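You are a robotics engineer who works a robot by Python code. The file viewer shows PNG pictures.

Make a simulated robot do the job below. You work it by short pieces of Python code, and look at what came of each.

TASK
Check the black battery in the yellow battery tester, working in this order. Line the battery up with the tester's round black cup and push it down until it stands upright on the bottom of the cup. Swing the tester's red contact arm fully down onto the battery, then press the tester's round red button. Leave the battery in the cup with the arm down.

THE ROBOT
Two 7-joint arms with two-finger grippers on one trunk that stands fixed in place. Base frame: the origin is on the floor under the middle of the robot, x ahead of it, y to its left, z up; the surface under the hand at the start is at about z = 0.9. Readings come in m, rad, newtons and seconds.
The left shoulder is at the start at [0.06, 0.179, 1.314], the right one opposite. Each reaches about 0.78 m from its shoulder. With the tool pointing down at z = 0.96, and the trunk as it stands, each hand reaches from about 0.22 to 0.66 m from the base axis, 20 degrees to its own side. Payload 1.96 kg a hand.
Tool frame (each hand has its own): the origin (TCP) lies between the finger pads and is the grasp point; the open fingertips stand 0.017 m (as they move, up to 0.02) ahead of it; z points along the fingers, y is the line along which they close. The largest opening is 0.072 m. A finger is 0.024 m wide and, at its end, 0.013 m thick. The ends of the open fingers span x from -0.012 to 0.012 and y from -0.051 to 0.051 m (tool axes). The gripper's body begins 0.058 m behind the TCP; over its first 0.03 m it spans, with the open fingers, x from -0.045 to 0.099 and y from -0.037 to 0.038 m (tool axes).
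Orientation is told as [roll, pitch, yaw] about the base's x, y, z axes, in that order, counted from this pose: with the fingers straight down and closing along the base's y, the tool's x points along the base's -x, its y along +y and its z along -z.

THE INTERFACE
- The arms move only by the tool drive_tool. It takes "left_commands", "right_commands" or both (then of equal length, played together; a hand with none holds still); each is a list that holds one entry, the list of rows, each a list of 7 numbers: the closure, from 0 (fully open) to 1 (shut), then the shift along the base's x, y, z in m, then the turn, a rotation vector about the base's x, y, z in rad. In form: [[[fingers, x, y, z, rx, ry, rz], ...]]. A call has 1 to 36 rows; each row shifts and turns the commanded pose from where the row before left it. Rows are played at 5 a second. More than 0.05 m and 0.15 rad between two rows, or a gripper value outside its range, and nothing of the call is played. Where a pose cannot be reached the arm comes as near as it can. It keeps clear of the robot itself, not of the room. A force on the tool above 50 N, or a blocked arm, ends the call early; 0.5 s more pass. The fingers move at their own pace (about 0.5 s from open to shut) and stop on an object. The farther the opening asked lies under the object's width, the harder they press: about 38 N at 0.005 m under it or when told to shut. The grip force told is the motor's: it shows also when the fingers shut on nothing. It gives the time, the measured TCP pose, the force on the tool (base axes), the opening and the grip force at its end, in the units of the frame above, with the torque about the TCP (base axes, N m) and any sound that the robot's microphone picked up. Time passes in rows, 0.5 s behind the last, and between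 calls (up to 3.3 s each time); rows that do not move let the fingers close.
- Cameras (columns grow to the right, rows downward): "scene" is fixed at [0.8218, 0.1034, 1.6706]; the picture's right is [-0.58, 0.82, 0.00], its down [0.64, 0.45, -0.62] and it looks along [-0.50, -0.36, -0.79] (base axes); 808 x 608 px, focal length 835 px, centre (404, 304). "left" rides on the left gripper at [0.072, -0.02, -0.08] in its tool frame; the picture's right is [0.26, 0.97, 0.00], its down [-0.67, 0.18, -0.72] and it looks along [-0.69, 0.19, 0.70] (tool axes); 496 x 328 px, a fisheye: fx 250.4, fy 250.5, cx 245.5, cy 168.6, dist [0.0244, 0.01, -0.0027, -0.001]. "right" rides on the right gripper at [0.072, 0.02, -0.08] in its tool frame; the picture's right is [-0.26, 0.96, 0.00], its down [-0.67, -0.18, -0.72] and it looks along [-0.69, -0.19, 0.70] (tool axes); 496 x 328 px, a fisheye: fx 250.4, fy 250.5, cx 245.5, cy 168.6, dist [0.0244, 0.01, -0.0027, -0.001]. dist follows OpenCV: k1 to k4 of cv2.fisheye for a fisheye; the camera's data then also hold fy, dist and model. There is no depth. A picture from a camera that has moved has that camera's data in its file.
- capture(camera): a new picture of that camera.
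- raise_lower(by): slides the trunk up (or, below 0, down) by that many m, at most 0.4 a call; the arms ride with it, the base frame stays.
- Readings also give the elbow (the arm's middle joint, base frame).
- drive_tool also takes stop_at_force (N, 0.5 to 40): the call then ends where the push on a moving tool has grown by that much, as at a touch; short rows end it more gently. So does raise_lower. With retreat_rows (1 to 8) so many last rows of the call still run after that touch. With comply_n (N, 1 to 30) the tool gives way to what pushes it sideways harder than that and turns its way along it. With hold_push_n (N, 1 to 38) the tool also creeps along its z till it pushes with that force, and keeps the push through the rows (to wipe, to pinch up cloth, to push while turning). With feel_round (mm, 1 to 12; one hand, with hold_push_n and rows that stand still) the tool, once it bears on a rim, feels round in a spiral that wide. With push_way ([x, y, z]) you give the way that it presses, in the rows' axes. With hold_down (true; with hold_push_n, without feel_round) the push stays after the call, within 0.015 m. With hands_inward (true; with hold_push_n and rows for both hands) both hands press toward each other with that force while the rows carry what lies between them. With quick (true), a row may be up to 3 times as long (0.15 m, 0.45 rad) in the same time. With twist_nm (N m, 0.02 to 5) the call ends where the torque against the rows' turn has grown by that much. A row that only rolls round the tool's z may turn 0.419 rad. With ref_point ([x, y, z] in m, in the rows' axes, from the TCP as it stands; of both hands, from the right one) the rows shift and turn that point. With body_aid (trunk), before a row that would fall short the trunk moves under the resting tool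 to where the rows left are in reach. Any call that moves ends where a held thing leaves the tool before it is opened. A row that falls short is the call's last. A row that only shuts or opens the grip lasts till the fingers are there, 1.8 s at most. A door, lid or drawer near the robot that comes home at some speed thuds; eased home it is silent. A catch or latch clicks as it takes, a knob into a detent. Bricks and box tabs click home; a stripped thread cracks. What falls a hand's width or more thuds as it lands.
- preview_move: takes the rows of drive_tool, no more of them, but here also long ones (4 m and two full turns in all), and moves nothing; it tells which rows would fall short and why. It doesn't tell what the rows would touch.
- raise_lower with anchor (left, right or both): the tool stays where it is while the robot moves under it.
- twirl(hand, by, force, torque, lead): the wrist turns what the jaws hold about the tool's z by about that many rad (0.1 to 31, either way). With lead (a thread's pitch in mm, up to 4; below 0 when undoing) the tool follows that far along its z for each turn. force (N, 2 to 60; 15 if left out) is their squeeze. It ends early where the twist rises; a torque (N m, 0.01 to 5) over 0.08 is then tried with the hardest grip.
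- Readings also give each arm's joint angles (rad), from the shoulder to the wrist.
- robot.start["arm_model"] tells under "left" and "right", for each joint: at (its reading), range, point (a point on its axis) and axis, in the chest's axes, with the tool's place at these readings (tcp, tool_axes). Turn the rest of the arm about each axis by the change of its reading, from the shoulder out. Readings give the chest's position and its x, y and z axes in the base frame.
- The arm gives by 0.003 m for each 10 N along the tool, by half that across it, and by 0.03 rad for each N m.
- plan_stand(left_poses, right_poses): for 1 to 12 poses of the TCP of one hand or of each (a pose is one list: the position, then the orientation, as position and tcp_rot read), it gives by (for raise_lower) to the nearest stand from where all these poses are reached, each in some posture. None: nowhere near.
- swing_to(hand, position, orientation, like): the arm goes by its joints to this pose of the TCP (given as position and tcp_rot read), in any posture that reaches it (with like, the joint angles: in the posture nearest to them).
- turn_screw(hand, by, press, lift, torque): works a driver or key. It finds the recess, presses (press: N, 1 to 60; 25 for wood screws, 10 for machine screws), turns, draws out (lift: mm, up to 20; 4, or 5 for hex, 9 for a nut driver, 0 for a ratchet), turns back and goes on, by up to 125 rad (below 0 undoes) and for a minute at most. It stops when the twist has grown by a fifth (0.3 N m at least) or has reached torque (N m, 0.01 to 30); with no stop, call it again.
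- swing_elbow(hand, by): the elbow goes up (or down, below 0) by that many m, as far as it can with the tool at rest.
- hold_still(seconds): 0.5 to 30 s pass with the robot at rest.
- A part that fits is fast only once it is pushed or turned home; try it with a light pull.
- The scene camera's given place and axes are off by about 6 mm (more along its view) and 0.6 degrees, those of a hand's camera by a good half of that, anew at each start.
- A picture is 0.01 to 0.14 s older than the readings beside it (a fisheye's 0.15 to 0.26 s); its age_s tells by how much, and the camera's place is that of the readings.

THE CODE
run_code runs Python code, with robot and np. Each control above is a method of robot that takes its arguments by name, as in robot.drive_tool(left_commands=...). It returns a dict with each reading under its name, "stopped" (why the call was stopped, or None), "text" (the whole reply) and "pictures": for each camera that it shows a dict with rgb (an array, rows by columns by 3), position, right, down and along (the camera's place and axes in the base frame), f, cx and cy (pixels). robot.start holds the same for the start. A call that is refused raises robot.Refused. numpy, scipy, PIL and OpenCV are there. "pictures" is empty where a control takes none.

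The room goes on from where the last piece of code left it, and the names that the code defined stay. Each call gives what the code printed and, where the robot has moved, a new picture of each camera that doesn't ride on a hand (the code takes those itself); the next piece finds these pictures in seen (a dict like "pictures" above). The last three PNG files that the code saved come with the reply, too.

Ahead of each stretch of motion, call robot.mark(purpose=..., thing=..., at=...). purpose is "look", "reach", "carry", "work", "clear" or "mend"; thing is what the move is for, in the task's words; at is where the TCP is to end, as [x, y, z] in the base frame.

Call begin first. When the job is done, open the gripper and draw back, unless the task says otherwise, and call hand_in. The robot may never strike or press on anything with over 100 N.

Request:
begin()

```text
The code runs in /workdir/runs/start0.
time: 0.0
left_position: [0.3389, 0.0304, 1.2425]
left_tcp_rot: [-0.001, 0.001, 0.001]
left_ft_force: [0.0, 1.0, -1.3]
left_wrist_torque: [-0.01, -0.03, -0.03]
left_width: 0.072
left_gripper_force: 0.0
left_joint angles: [-0.38, 0.016, 0.106, 2.171, -0.002, 0.955, 0.489]
left_elbow: [0.0918, 0.1614, 1.5811]
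right_position: [0.4138, -0.3132, 1.1973]
right_tcp_rot: [0.0, 0.001, 0.001]
right_ft_force: [-0.4, -0.6, 0.1]
right_wrist_torque: [-0.01, 0.02, 0.0]
right_width: 0.072
right_gripper_force: 0.1
right_joint angles: [0.396, 0.304, 0.035, 1.963, -0.014, 0.874, -0.353]
right_elbow: [0.1631, -0.2208, 1.5609]
trunk travel left (down, up): [-0.859, 0.131]
chest position: [0.0006, -0.0013, 1.313]
chest axes: [[1.0, -0.0004, -0.0013], [0.0004, 1.0, 0.0007], [0.0013, -0.0007, 1.0]]
at 0 s; pictures: scene
```

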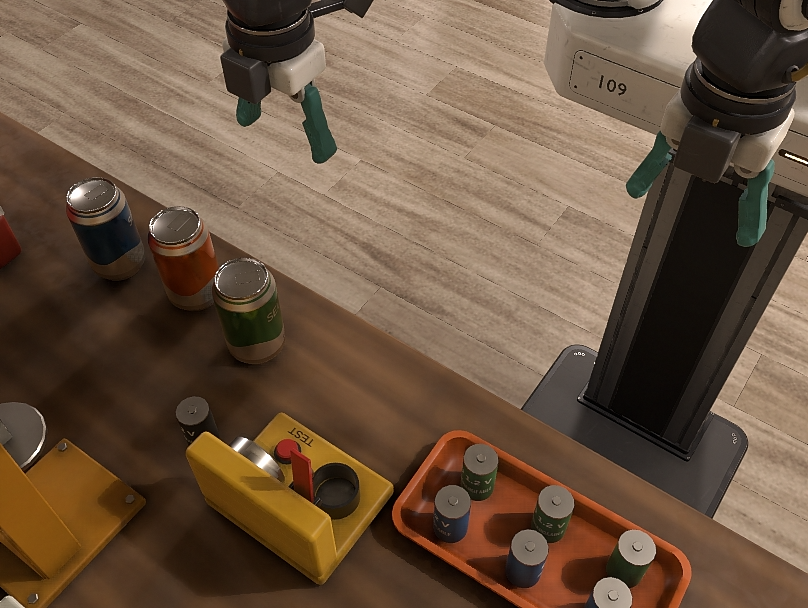

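```python
from PIL import Image
import cv2
print(robot.start.keys())
for k,v in robot.start.items():
    if k not in('pictures','text'): print(k,v)
S=robot.start['pictures']['scene']
print({k:v for k,v in S.items() if k!='rgb'})
def crop(p,box,s,name):
    Image.fromarray(p['rgb']).crop(box).resize(((box[2]-box[0])*s,(box[3]-box[1])*s),Image.BICUBIC).save(name)
crop(S,(160,380,410,600),5,'a.png')
L=robot.capture(camera='left');R=robot.capture(camera='right')
print(L.keys())
L=L['pictures']['left'];R=R['pictures']['right']
print({k:v for k,v in L.items() if k!='rgb'})
crop(L,(0,0,496,328),2,'b.png');crop(R,(0,0,496,328),2,'c.png')
```

```text
dict_keys(['stopped', 'text', 'time', 'left_position', 'left_tcp_rot', 'left_ft_force', 'left_wrist_torque', 'left_width', 'left_gripper_force', 'left_joint angles', 'left_elbow', 'right_position', 'right_tcp_rot', 'right_ft_force', 'right_wrist_torque', 'right_width', 'right_gripper_force', 'right_joint angles', 'right_elbow', 'trunk travel left (down, up)', 'chest position', 'chest axes', 'pictures', 'arm_model'])
stopped None
time 0.0
left_position [0.3389, 0.0304, 1.2425]
left_tcp_rot [-0.001, 0.001, 0.001]
left_ft_force [0.0, 1.0, -1.3]
left_wrist_torque [-0.01, -0.03, -0.03]
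left_width 0.072
left_gripper_force 0.0
left_joint angles [-0.38, 0.016, 0.106, 2.171, -0.002, 0.955, 0.489]
left_elbow [0.0918, 0.1614, 1.5811]
right_position [0.4138, -0.3132, 1.1973]
right_tcp_rot [0.0, 0.001, 0.001]
right_ft_force [-0.4, -0.6, 0.1]
right_wrist_torque [-0.01, 0.02, 0.0]
right_width 0.072
right_gripper_force 0.1
right_joint angles [0.396, 0.304, 0.035, 1.963, -0.014, 0.874, -0.353]
right_elbow [0.1631, -0.2208, 1.5609]
trunk travel left (down, up) [-0.859, 0.131]
chest position [0.0006, -0.0013, 1.313]
chest axes [[1.0, -0.0004, -0.0013], [0.0004, 1.0, 0.0007], [0.0013, -0.0007, 1.0]]
arm_model {'left': {'at': [-0.38101, 0.01641, 0.10716, 2.17032, -0.00244, 0.95452, 0.48922], 'range': [[-2.25147, 2.25147], [-0.31416, 2.70526], [-2.56563, 2.56563], [0.03491, 2.56563], [-2.86234, 2.86234], [-2.00713, 0.95993], [-3.00197, 3.00197]], 'point': [[0.0584, 0.1794, -0.0997], [0.0583, 0.1795, 0.0003], [0.0594, 0.179, 0.0813], [0.0926, 0.1618, 0.2697], [0.1825, 0.114, 0.2402], [0.336, 0.0322, 0.1175], [0.3361, 0.0322, 0.0475]], 'axis': [[-0.0013, 0.0007, 1.0], [0.3719, 0.9283, -0.0002], [-0.014, 0.0054, -0.9999], [0.469, 0.8832, -0.0018], [-0.7211, 0.3841, 0.5765], [0.4703, 0.8825, 0.0002], [-0.0016, 0.0007, 1.0]], 'slides': [False, False, False, False, False, False, False], 'tcp': [0.3363, 0.0321, -0.0705], 'tool_axes': [[-1.0, 0.0004, -0.0016], [0.0004, 1.0, -0.0007], [0.0016, -0.0007, -1.0]]}, 'right': {'at': [0.39602, 0.30351, 0.03508, 1.96367, -0.01449, 0.87441, -0.35291], 'range': [[-2.25147, 2.25147], [-0.31416, 2.70526], [-2.56563, 2.56563], [0.03491, 2.56563], [-2.86234, 2.86234], [-2.00713, 0.95993], [-3.00197, 3.00197]], 'point': [[0.0584, -0.1777, -0.0994], [0.0583, -0.1776, 0.0006], [0.0805, -0.1869, 0.0779], [0.1633, -0.2202, 0.248], [0.2561, -0.2549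, 0.2105], [0.4095, -0.3117, 0.0742], [0.4096, -0.3118, 0.0042]], 'axis': [[0.0013, -0.0007, -1.0], [0.3858, 0.9226, -0.0002], [0.2744, -0.1146, 0.9548], [0.3547, 0.9349, 0.0103], [0.7207, -0.2664, -0.6401], [0.346, 0.9382, -0.0009], [0.0014, -0.0014, -1.0]], 'slides': [False, False, False, False, False, False, False], 'tcp': [0.4098, -0.3119, -0.1138], 'tool_axes': [[-1.0, 0.0004, -0.0014], [0.0004, 1.0, -0.0014], [0.0014, -0.0014, -1.0]]}}
{'position': array([0.8218, 0.1034, 1.6706]), 'right': array([-0.5768,  0.8169,  0.    ]), 'down': array([ 0.6437,  0.4545, -0.6157]), 'along': array([-0.503 , -0.3552, -0.788 ]), 'f': 835.2, 'cx': 404.0, 'cy': 304.0, 'age_s': 0.028}
dict_keys(['stopped', 'text', 'taken', 'pictures'])
{'position': array([0.2669, 0.0101, 1.3209]), 'right': array([-2.614e-01,  9.652e-01,  1.000e-04]), 'down': array([0.6751, 0.1829, 0.7146]), 'along': array([ 0.6898,  0.1869, -0.6995]), 'f': 250.4, 'cx': 245.5, 'cy': 168.6, 'fy': 250.5, 'dist': array([ 0.0244,  0.01  , -0.0027, -0.001 ]), 'model': 'fisheye', 'age_s': 0.216}
at 0 s; pictures: a.png, b.png, c.png
```

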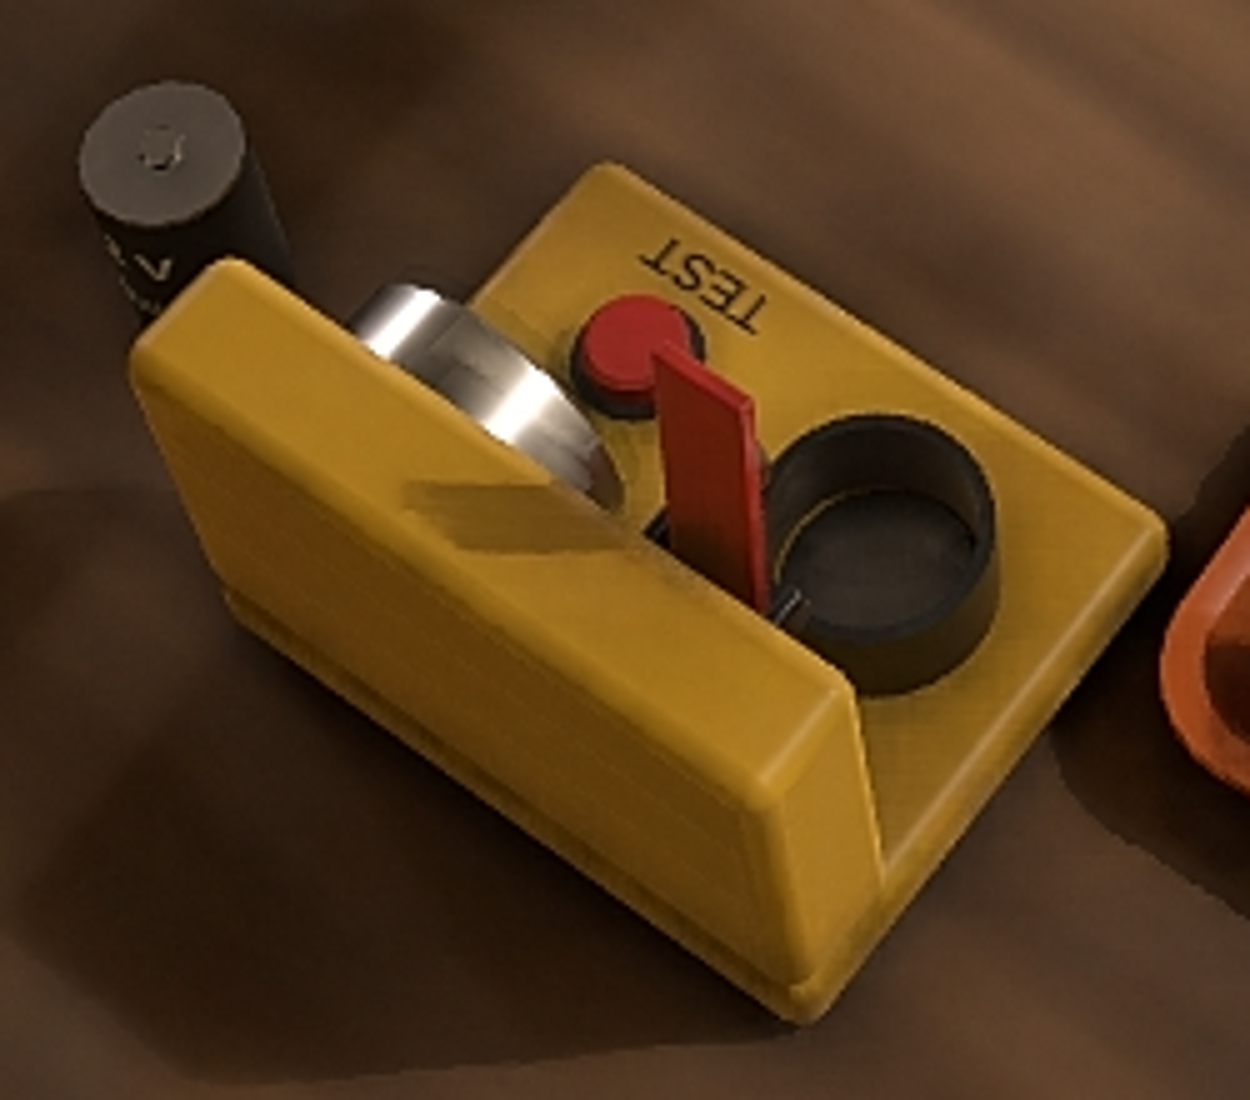

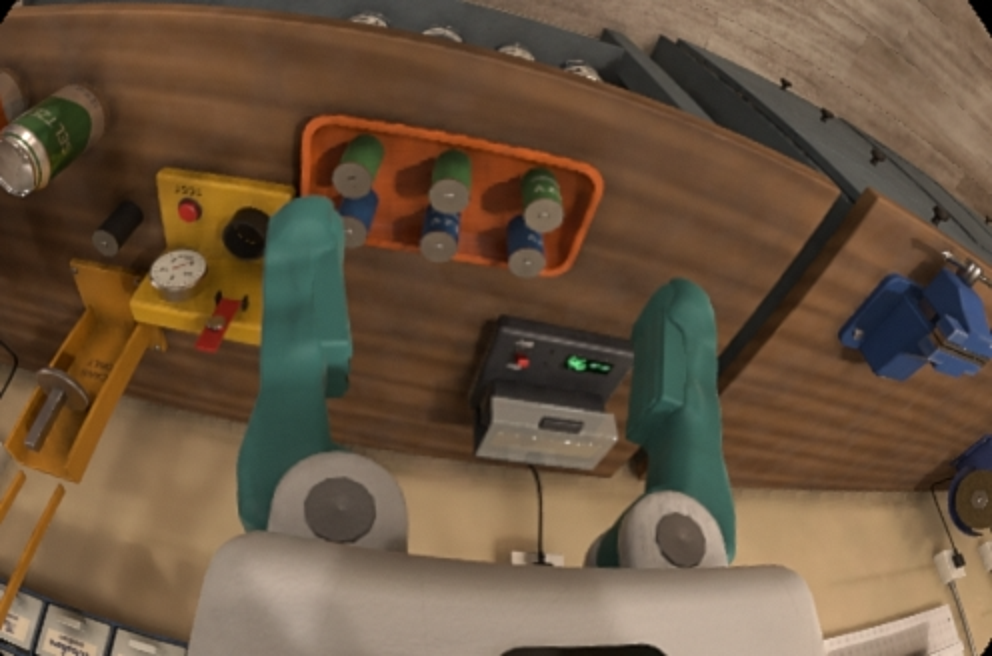

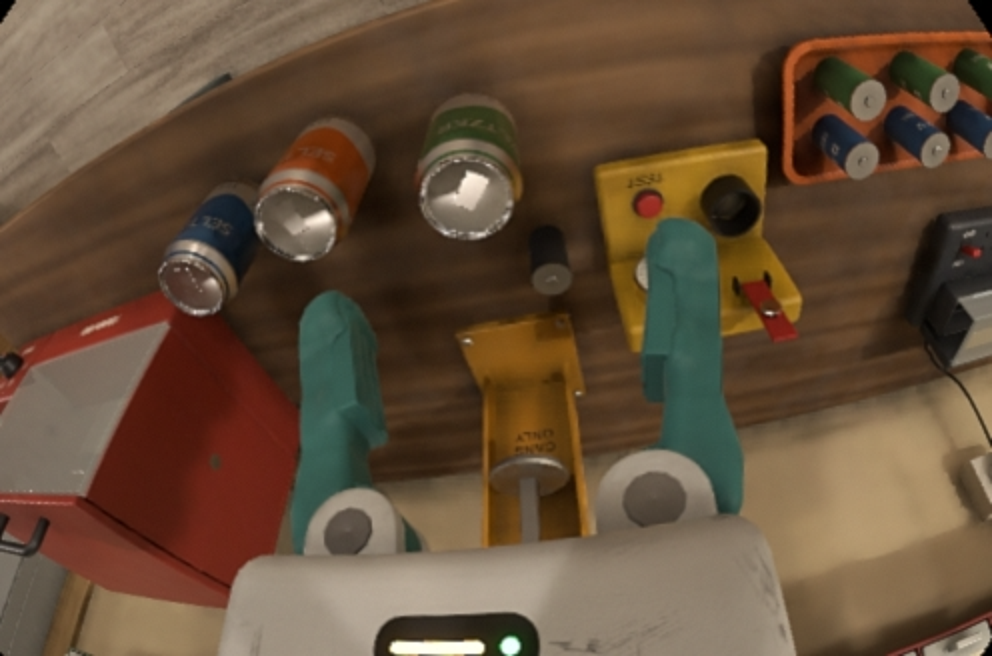

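```python
def crop(p,box,s,name,gamma=1.0):
    im=Image.fromarray((255*(p['rgb']/255.)**gamma).astype(np.uint8))
    im.crop(box).resize(((box[2]-box[0])*s,(box[3]-box[1])*s),Image.BICUBIC).save(name)
crop(L,(30,70,170,190),8,'b.png',0.7);crop(R,(250,55,420,185),8,'c.png',0.7)
crop(S,(0,160,420,608),3,'a.png',0.7)
def ray(p,u,v):
    if p.get('model')=='fisheye':
        K=np.array([[p['f'],0,p['cx']],[0,p['fy'],p['cy']],[0,0,1]])
        x,y=cv2.fisheye.undistortPoints(np.array([[[u,v]]],float),K,np.array(p['dist'],float))[0,0]
    else:
        x,y=(u-p['cx'])/p['f'],(v-p['cy'])/p['f']
    d=x*np.array(p['right'])+y*np.array(p['down'])+np.array(p['along'])
    return np.array(p['position']),d/np.linalg.norm(d)
def proj(p,X):
    d=np.array(X,float)-p['position'];c=np.array([d@p['right'],d@p['down'],d@p['along']])
    if p.get('model')=='fisheye':
        r=np.hypot(c[0],c[1]);th=np.arctan2(r,c[2]);k=p['dist']
        t=th*(1+k[0]*th**2+k[1]*th**4+k[2]*th**6+k[3]*th**8)
        return np.array([p['cx']+p['f']*t*c[0]/r,p['cy']+p['fy']*t*c[1]/r])
    return np.array([p['cx']+p['f']*c[0]/c[2],p['cy']+p['f']*c[1]/c[2]])
def atz(p,u,v,z):
    o,d=ray(p,u,v);return o+d*(z-o[2])/d[2]
def tri(obs):
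    A=np.zeros((3,3));b=np.zeros(3)
    for p,u,v in obs:
        o,d=ray(p,u,v);M=np.eye(3)-np.outer(d,d);A+=M;b+=M@o
    X=np.linalg.solve(A,b)
    return X,[np.round(proj(p,X)-[u,v],1) for p,u,v in obs]
np.set_printoptions(precision=4,suppress=True)
```

```text
at 0 s; pictures: b.png, c.png, a.png
```

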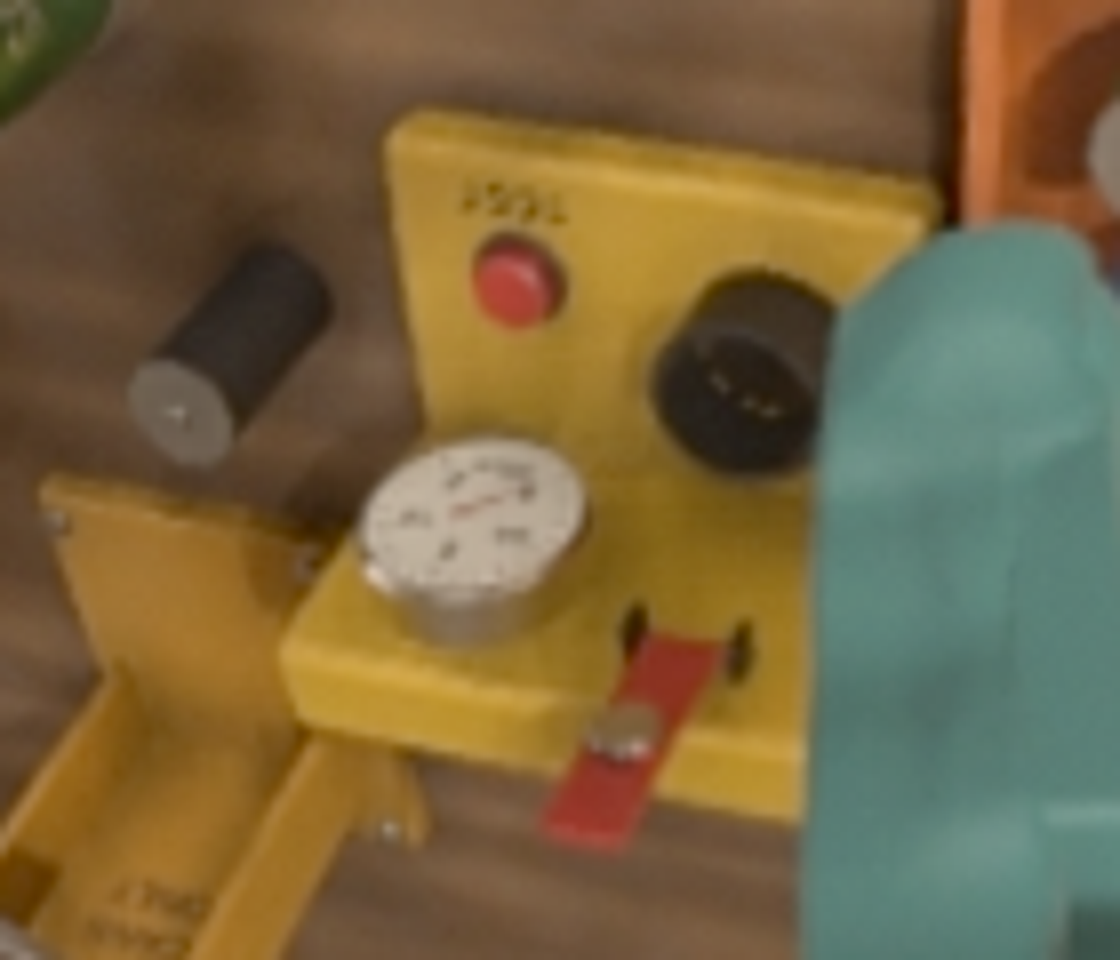

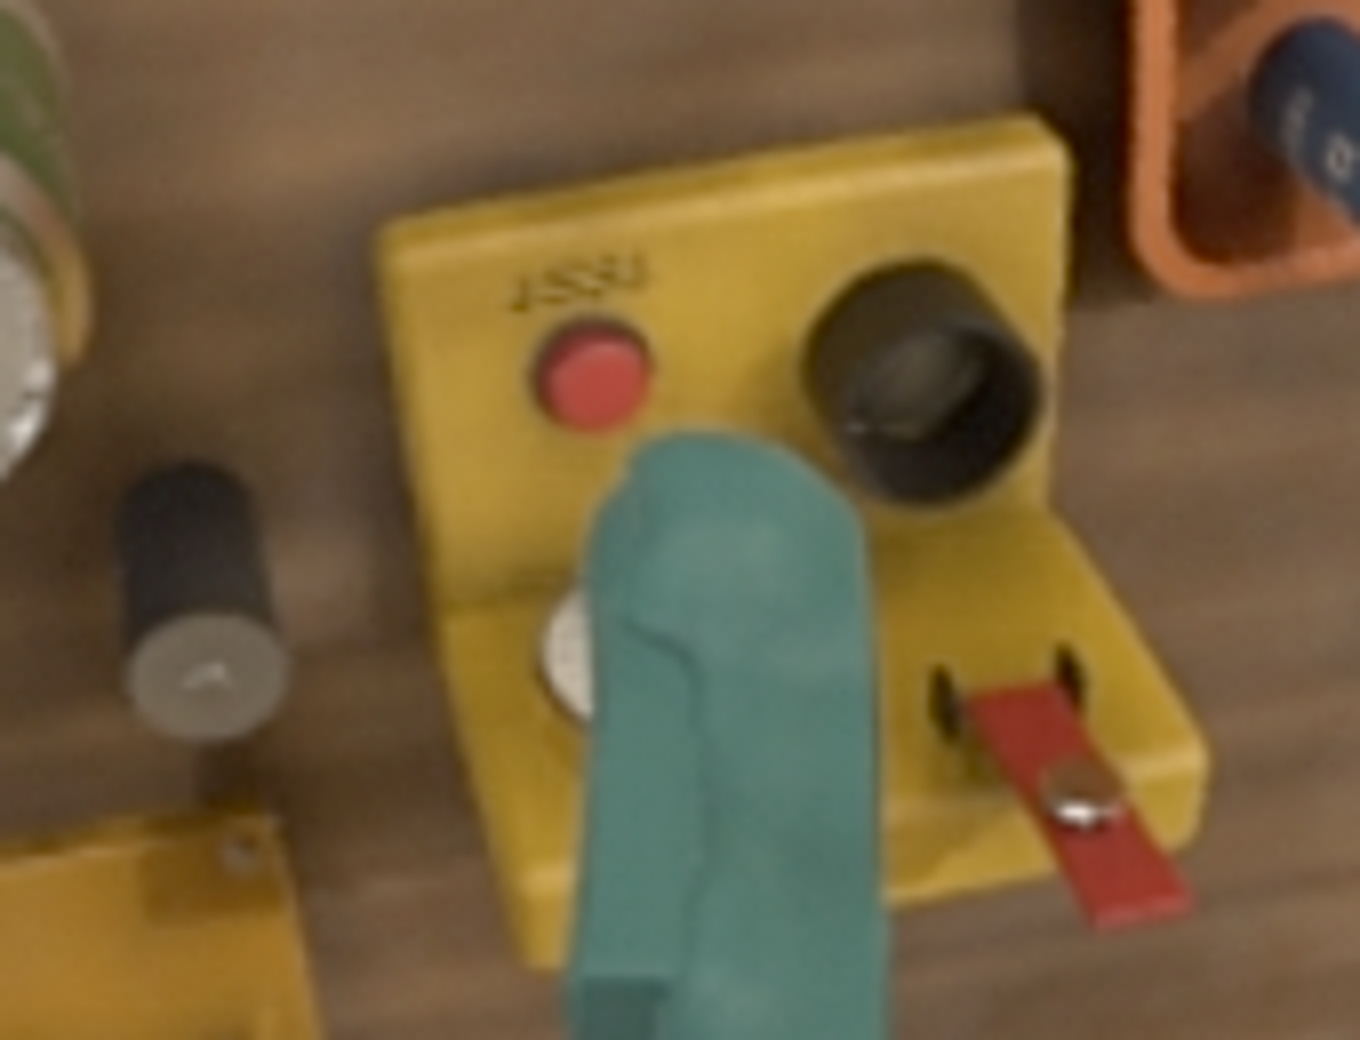

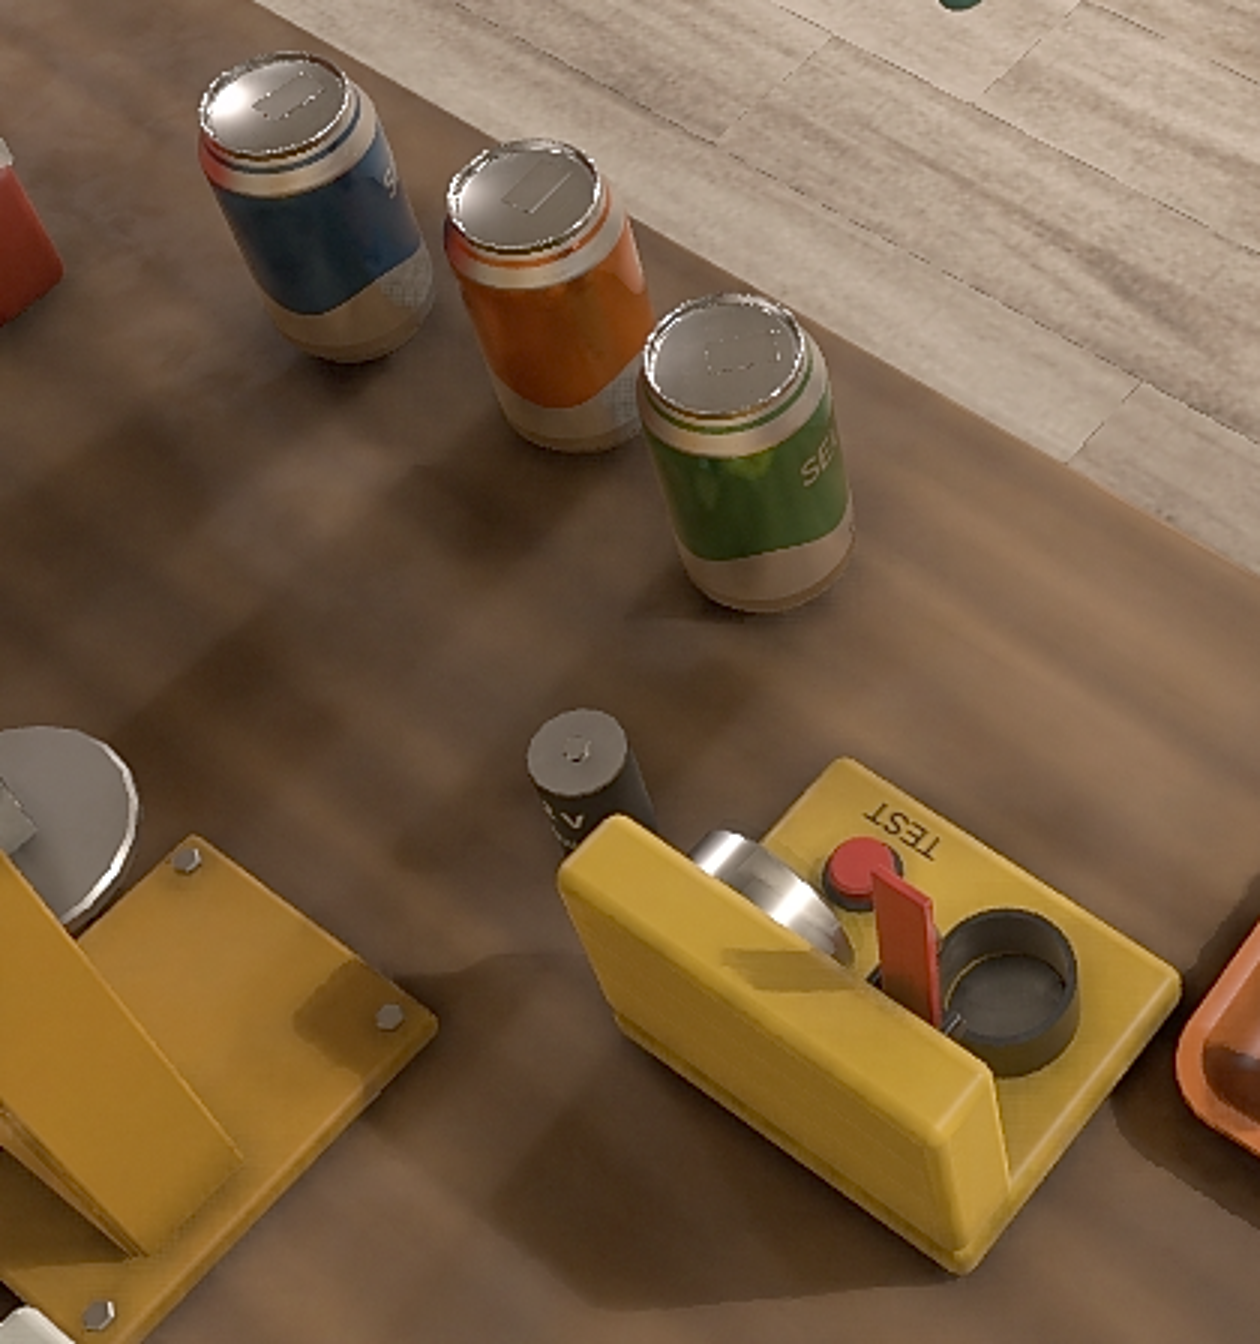

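```python
s5=lambda x,y:(S,160+x/5,380+y/5)
s3=lambda x,y:(S,x/3,160+y/3)
l8=lambda x,y:(L,30+x/8-.5,70+y/8-.5)
r8=lambda x,y:(R,250+x/8-.5,55+y/8-.5)
l2=lambda x,y:(L,x/2-.5,y/2-.5)
r2=lambda x,y:(R,x/2-.5,y/2-.5)
P={
'bat':[s5(163,154),l8(182,413),r8(208,677)],
'btn':[s5(636,338),l8(512,288),r8(597,384)],
'cup':[s5(878,527),l8(742,401),r8(938,411)],
'armtipR':[s5(660,347),l8(543,833),r8(1096,924)],
'armtipL':[s5(746,402),l8(627,846),r8(1192,909)],
'bolt':[s3(390,1017),l8(305,563),r8(241,853)],
'bolt2':[s3(187,860),l8(55,518),r2(468,341)],
'baseFR':[s5(606,166),l8(395,145),r8(388,255)],
'baseFL':[s5(1160,525),r8(1062,150)],
'wallFR':[s5(228,262),l8(290,655),r8(520,885)],
'wallFL':[s5(843,680),r8(1200,755)],
'wallBR':[s5(138,358),l8(303,718),r8(535,965)],
'wallBL':[s5(768,790),r8(1190,835)],
'can':[s3(724,355),r2(467,197)],
'can2':[s3(525,195),r2(296,222)],
't1':[(S,481,459),l2(352,180),r2(868,99)],
't2':[(S,452,501),r2(861,160)],
't3':[(S,555,501),l2(449,197),r2(943,93)],
't4':[(S,529,547),l2(438,246),r2(933,150)],
'stud':[l8(622,733),r8(1082,795)],
'hingeR':[l8(635,632),r8(946,705)],
'hingeL':[l8(739,650),r8(1070,680)],
'armbaseR':[l8(648,636),r8(968,696)],
'armbaseL':[l8(725,646),r8(1055,683)],
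}
for k,o in P.items(): print(k,*tri(o))
```

```text
bat [ 0.5958 -0.3137  0.9604] [array([-2.5, -2.9]), array([1.2, 1.8]), array([-0.3, -2.6])]
btn [ 0.5636 -0.2234  0.9299] [array([-2. , -1.3]), array([0.5, 2.2]), array([-0.3, -3. ])]
cup [ 0.574  -0.1537  0.9453] [array([-2.8, -0.9]), array([0.3, 2. ]), array([ 0.2, -3.1])]
armtipR [ 0.6079 -0.1628  1.0583] [array([-2.8, -1.1]), array([0.3, 1.3]), array([ 0.6, -2.4])]
armtipL [ 0.6079 -0.1438  1.0583] [array([-2.,  0.]), array([-0.5,  1.7]), array([ 0.5, -2.9])]
bolt [ 0.6882 -0.3196  0.9168] [array([-2.3, -3.7]), array([1.5, 2.1]), array([-0.8, -2.5])]
bolt2 [ 0.6873 -0.4165  0.9189] [array([-1.6, -4.3]), array([1.9, 2. ]), array([-1.2, -2. ])]
baseFR [ 0.5326 -0.2601  0.9182] [array([-2.5, -1.5]), array([0.7, 1.6]), array([ 0. , -2.7])]
baseFL [ 0.535  -0.1159  0.9231] [array([-2.1,  0.1]), array([ 0.9, -0.8])]
wallFR [ 0.6223 -0.2593  1.0094] [array([-3.3, -1.7]), array([0.3, 1. ]), array([ 0.9, -2.4])]
wallFL [ 0.6227 -0.1171  1.0124] [array([-2.8, -0.1]), array([ 1.1, -0.9])]
wallBR [ 0.6447 -0.2591  1.0102] [array([-3.1, -2.9]), array([1. , 1.4]), array([ 0.1, -2.4])]
wallBL [ 0.645  -0.1154  1.0129] [array([-3.1, -0.2]), array([ 1.2, -1. ])]
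can [ 0.476  -0.3445  1.0219] [array([-2. , -0.8]), array([ 1.3, -1.3])]
can2 [ 0.4609 -0.452   1.022 ] [array([-1.4, -1.1]), array([ 1.1, -1. ])]
t1 [ 0.4792 -0.0507  0.9618] [array([-0.7, -0. ]), array([-0.1,  2.7]), array([-0.5, -3.1])]
t2 [ 0.5328 -0.0496  0.9659] [array([-1.9,  0.3]), array([ 0.8, -0.7])]
t3 [0.477  0.0282 0.9618] [array([0.3, 1.4]), array([-1.4,  2.5]), array([ 0. , -3.2])]
t4 [0.5282 0.0297 0.9614] [array([-0.6,  1.2]), array([-1. ,  2.5]), array([ 0.1, -3.2])]
stud [ 0.6057 -0.1558  1.0292] [array([-0.3,  1.9]), array([-0.5, -2.3])]
hingeR [ 0.6131 -0.1689  0.991 ] [array([-0.3,  2. ]), array([-0.6, -2.4])]
hingeL [ 0.6129 -0.1414  0.9906] [array([-0.3,  2.1]), array([-0.6, -2.4])]
armbaseR [ 0.6114 -0.1646  0.9923] [array([-0.2,  1.7]), array([-0.5, -2. ])]
armbaseL [ 0.6125 -0.145   0.9909] [array([-0.3,  2.2]), array([-0.6, -2.6])]
at 0 s; pictures: none, as the robot has not moved
```

```python
from scipy.spatial.transform import Rotation as Rot, Slerp
from scipy.optimize import least_squares
R0=np.diag([-1.,1,-1])
def ori(tilt,yaw): return Rot.from_euler('xyz',[0,-np.radians(tilt),np.radians(yaw)])
cur={'p':np.array(robot.start['right_position']),'r':Rot.from_euler('xyz',robot.start['right_tcp_rot']),'g':0.0}
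def mkrows(poses,c=None):
    c=c or cur;p,r=c['p'],c['r'];rows=[]
    for g,q,s in poses:
        rows.append([float(g),*map(float,np.array(q)-p),*map(float,(s*r.inv()).as_rotvec())]);p,r=np.array(q),s
    return rows
print(tri([r2(529,475),l2(62,388)]))
poses=[(0.2,[0.575,-0.30,1.04],ori(25,-35)),(0.2,[0.596,-0.314,0.952],ori(25,-35)),(0.6,[0.585,-0.31,1.03],ori(25,-30)),(0.6,[0.574,-0.154,1.02],ori(25,0)),(0.6,[0.574,-0.154,0.972],ori(25,0)),(1,[0.63,-0.154,1.09],ori(15,0)),(1,[0.63,-0.154,1.05],ori(15,0)),(1,[0.56,-0.154,1.01],ori(15,0)),(1,[0.56,-0.223,0.945],ori(15,0))]
print(robot.preview_move(right_commands=[mkrows(poses)])['text'])
crop(S,(200,0,380,180),6,'a.png',0.7);crop(S,(610,70,808,260),6,'b.png',0.7);crop(R,(120,90,400,328),4,'c.png',0.7)
```

```text
(array([ 0.7293, -0.366 ,  1.061 ]), [array([-0.1, -1. ]), array([-0.2,  0.8])])
every row is in reach
at 0 s; pictures: scene, a.png, b.png, c.png
```

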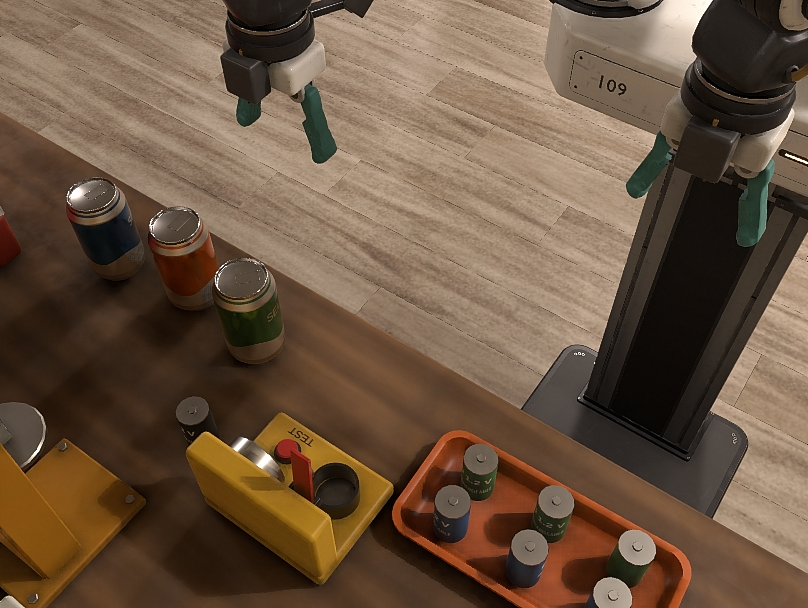

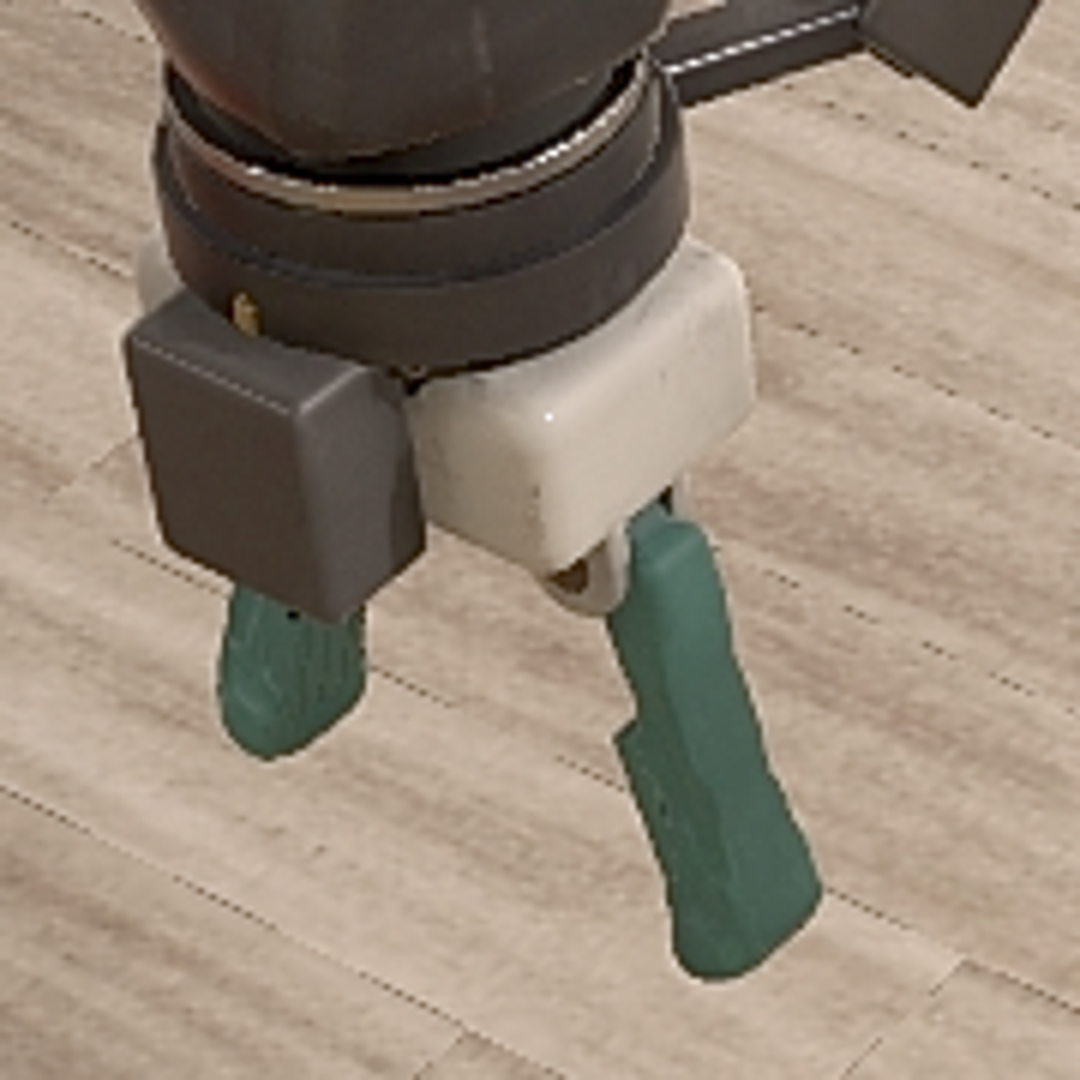

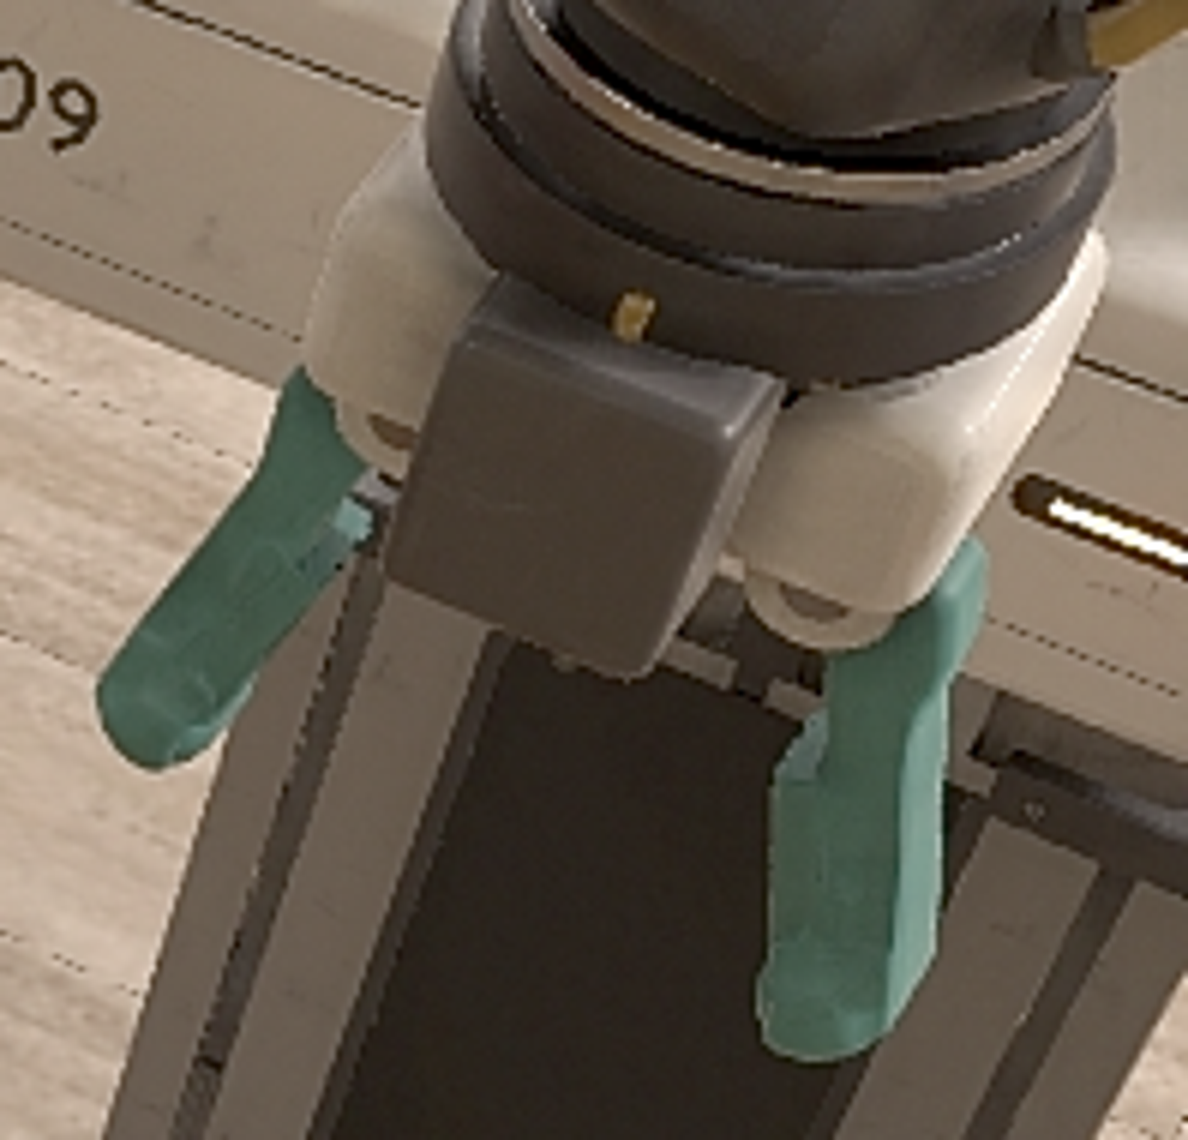

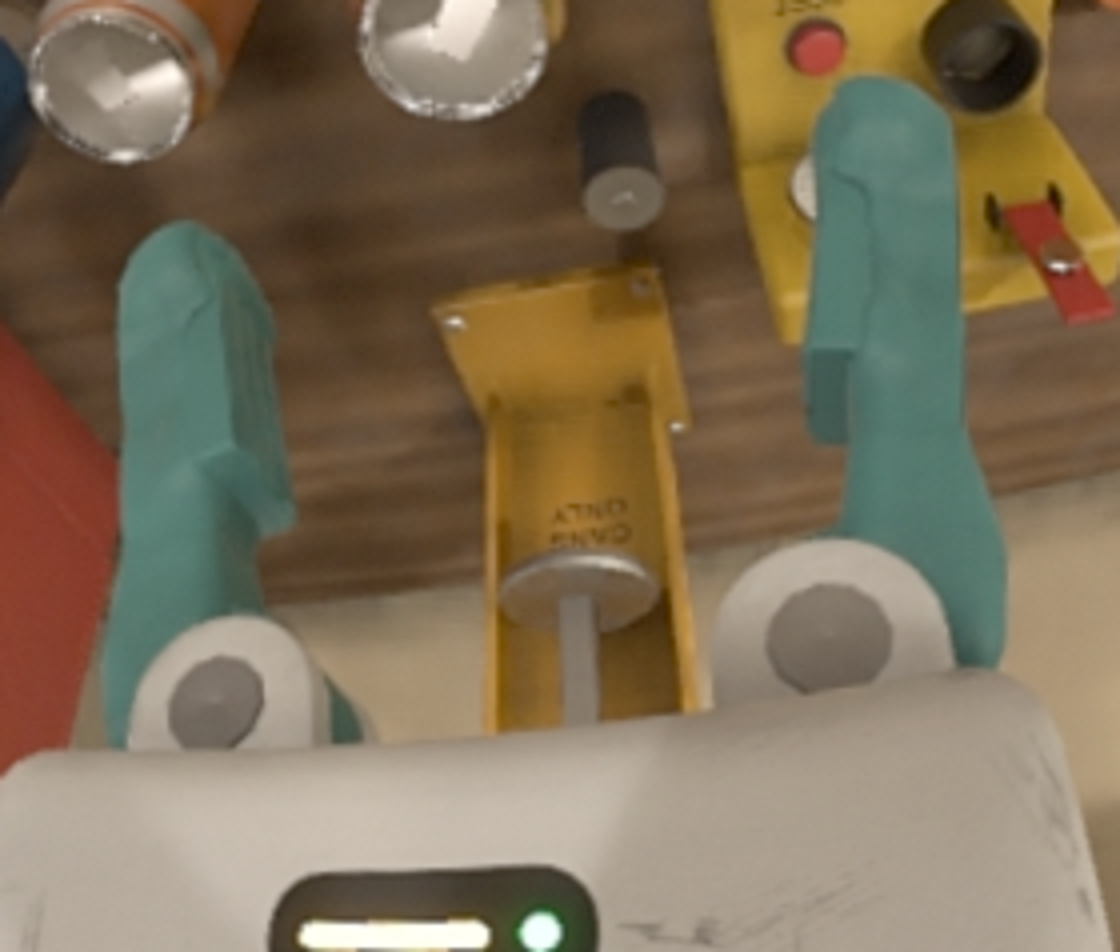

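```python
def path(p,r=None,g=None,n=8,c=None,ease=True):
    c=c or cur
    r=c['r'] if r is None else r; g=c['g'] if g is None else g
    sl=Slerp([0,1],Rot.concatenate([c['r'],r]));out=[]
    for i in range(1,n+1):
        t=i/n;s=t*t*(3-2*t) if ease else t
        out.append((c['g']+(g-c['g'])*s,c['p']+(np.array(p)-c['p'])*s,sl(min(1,s))))
    return out
def end(poses): return {'g':poses[-1][0],'p':np.array(poses[-1][1]),'r':poses[-1][2]}
def go(poses,**kw):
    global last
    last=robot.drive_tool(right_commands=[mkrows(poses)],**kw)
    cur.update(end(poses))
    if last['stopped']:
        cur['p']=np.array(last['right_position']);cur['r']=Rot.from_euler('xyz',last['right_tcp_rot'])
    print('\n'.join(l for l in last['text'].split('\n') if not l.startswith(('left','chest a','trunk'))));print('stopped:',last['stopped'])
    return last
def cap(c='right'):
    p=robot.capture(camera=c)['pictures'][c]
    p['tcp']=np.array(last['right_position']);p['rot']=Rot.from_euler('xyz',last['right_tcp_rot']).as_matrix()@R0
    return p
robot.mark(purpose='reach',thing='black battery',at=[0.596,-0.314,0.952])
go(path([0.582,-0.304,1.02],ori(25,-35),0.17,11))
R1=cap();crop(R1,(0,0,496,328),3,'a.png',0.7)
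```

```text
time: 3.5
right_position: [0.5795, -0.3048, 1.0217]
right_tcp_rot: [-0.004, -0.436, -0.608]
right_ft_force: [-0.1, -0.4, -0.1]
right_wrist_torque: [0.01, -0.05, 0.02]
right_width: 0.0588
right_gripper_force: 0.0
right_joint angles: [-0.037, 1.042, -0.279, 1.499, 0.066, 0.239, 0.487]
right_elbow: [0.3116, -0.1787, 1.4209]
right joints allow a turn about the tool's z of: [3.316, -4.363]
chest position: [0.002, -0.0011, 1.3131]
stopped: None
at 4 s; pictures: scene, a.png
```

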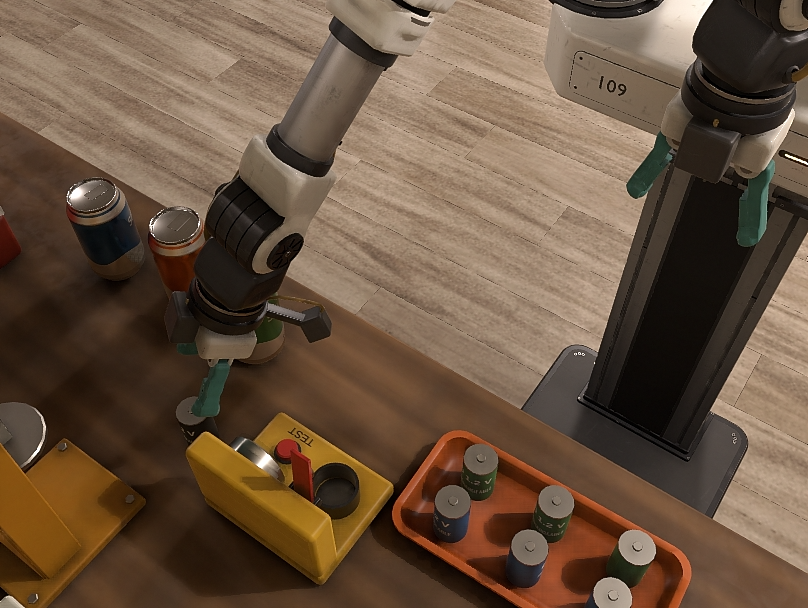

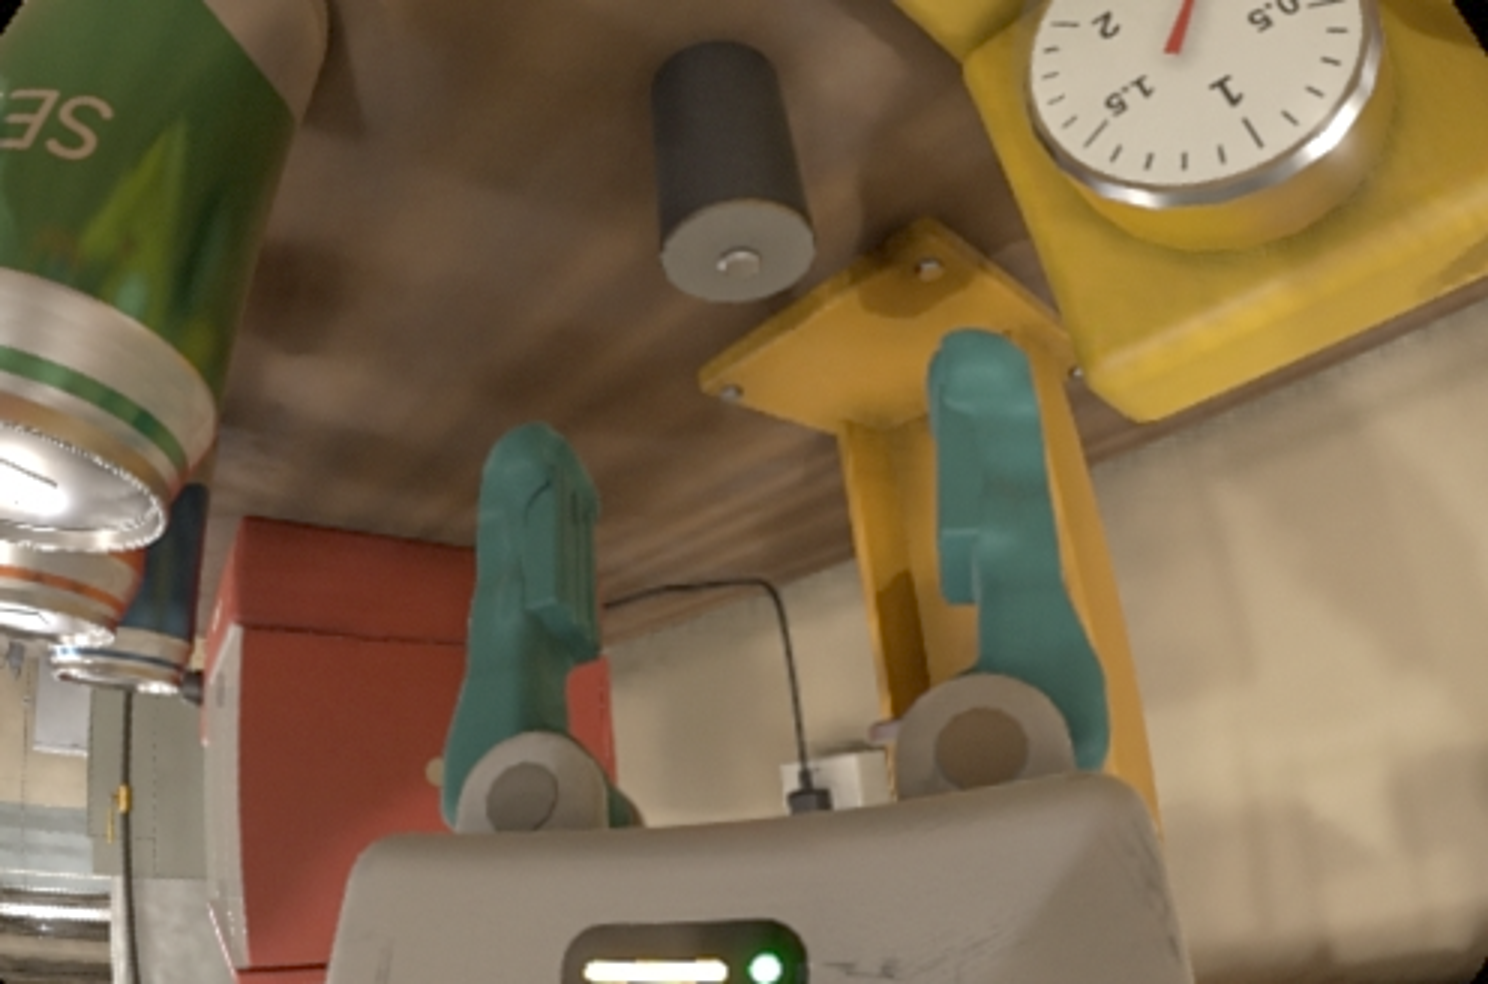

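```python
def toolof(st,h): return np.array(st[h+'_position']),Rot.from_euler('xyz',st[h+'_tcp_rot']).as_matrix()@R0
def axes(p): return np.array([p['right'],p['down'],p['along']]).T
mount={}
for h,p in(('left',L),('right',R)):
    t,M=toolof(robot.start,h);mount[h]=(M.T@(p['position']-t),M.T@axes(p));print(h,mount[h])
def toolfrom(p,h='right'):
    M=axes(p)@mount[h][1].T;return p['position']-M@mount[h][0],M
print(toolfrom(R1)[0]);R1=cap();print(toolfrom(R1)[0])
S1=seen['scene']
crop(R1,(200,0,400,150),7,'a.png',0.7)
crop(R1,(130,200,400,328),5,'b.png',0.7)
crop(L,(110,200,380,328),5,'c.png',0.7)
```

```text
left (array([ 0.0721, -0.0203, -0.0783]), array([[ 0.2604, -0.6746, -0.6907],
       [ 0.9655,  0.1815,  0.1869],
       [-0.0008, -0.7155,  0.6986]]))
right (array([ 0.0734,  0.0191, -0.081 ]), array([[-0.263 , -0.6731, -0.6912],
       [ 0.9648, -0.1834, -0.1885],
       [ 0.    , -0.7165,  0.6976]]))
[ 0.5823 -0.3042  1.0214]
[ 0.5823 -0.3042  1.0214]
at 4 s; pictures: a.png, b.png, c.png
```

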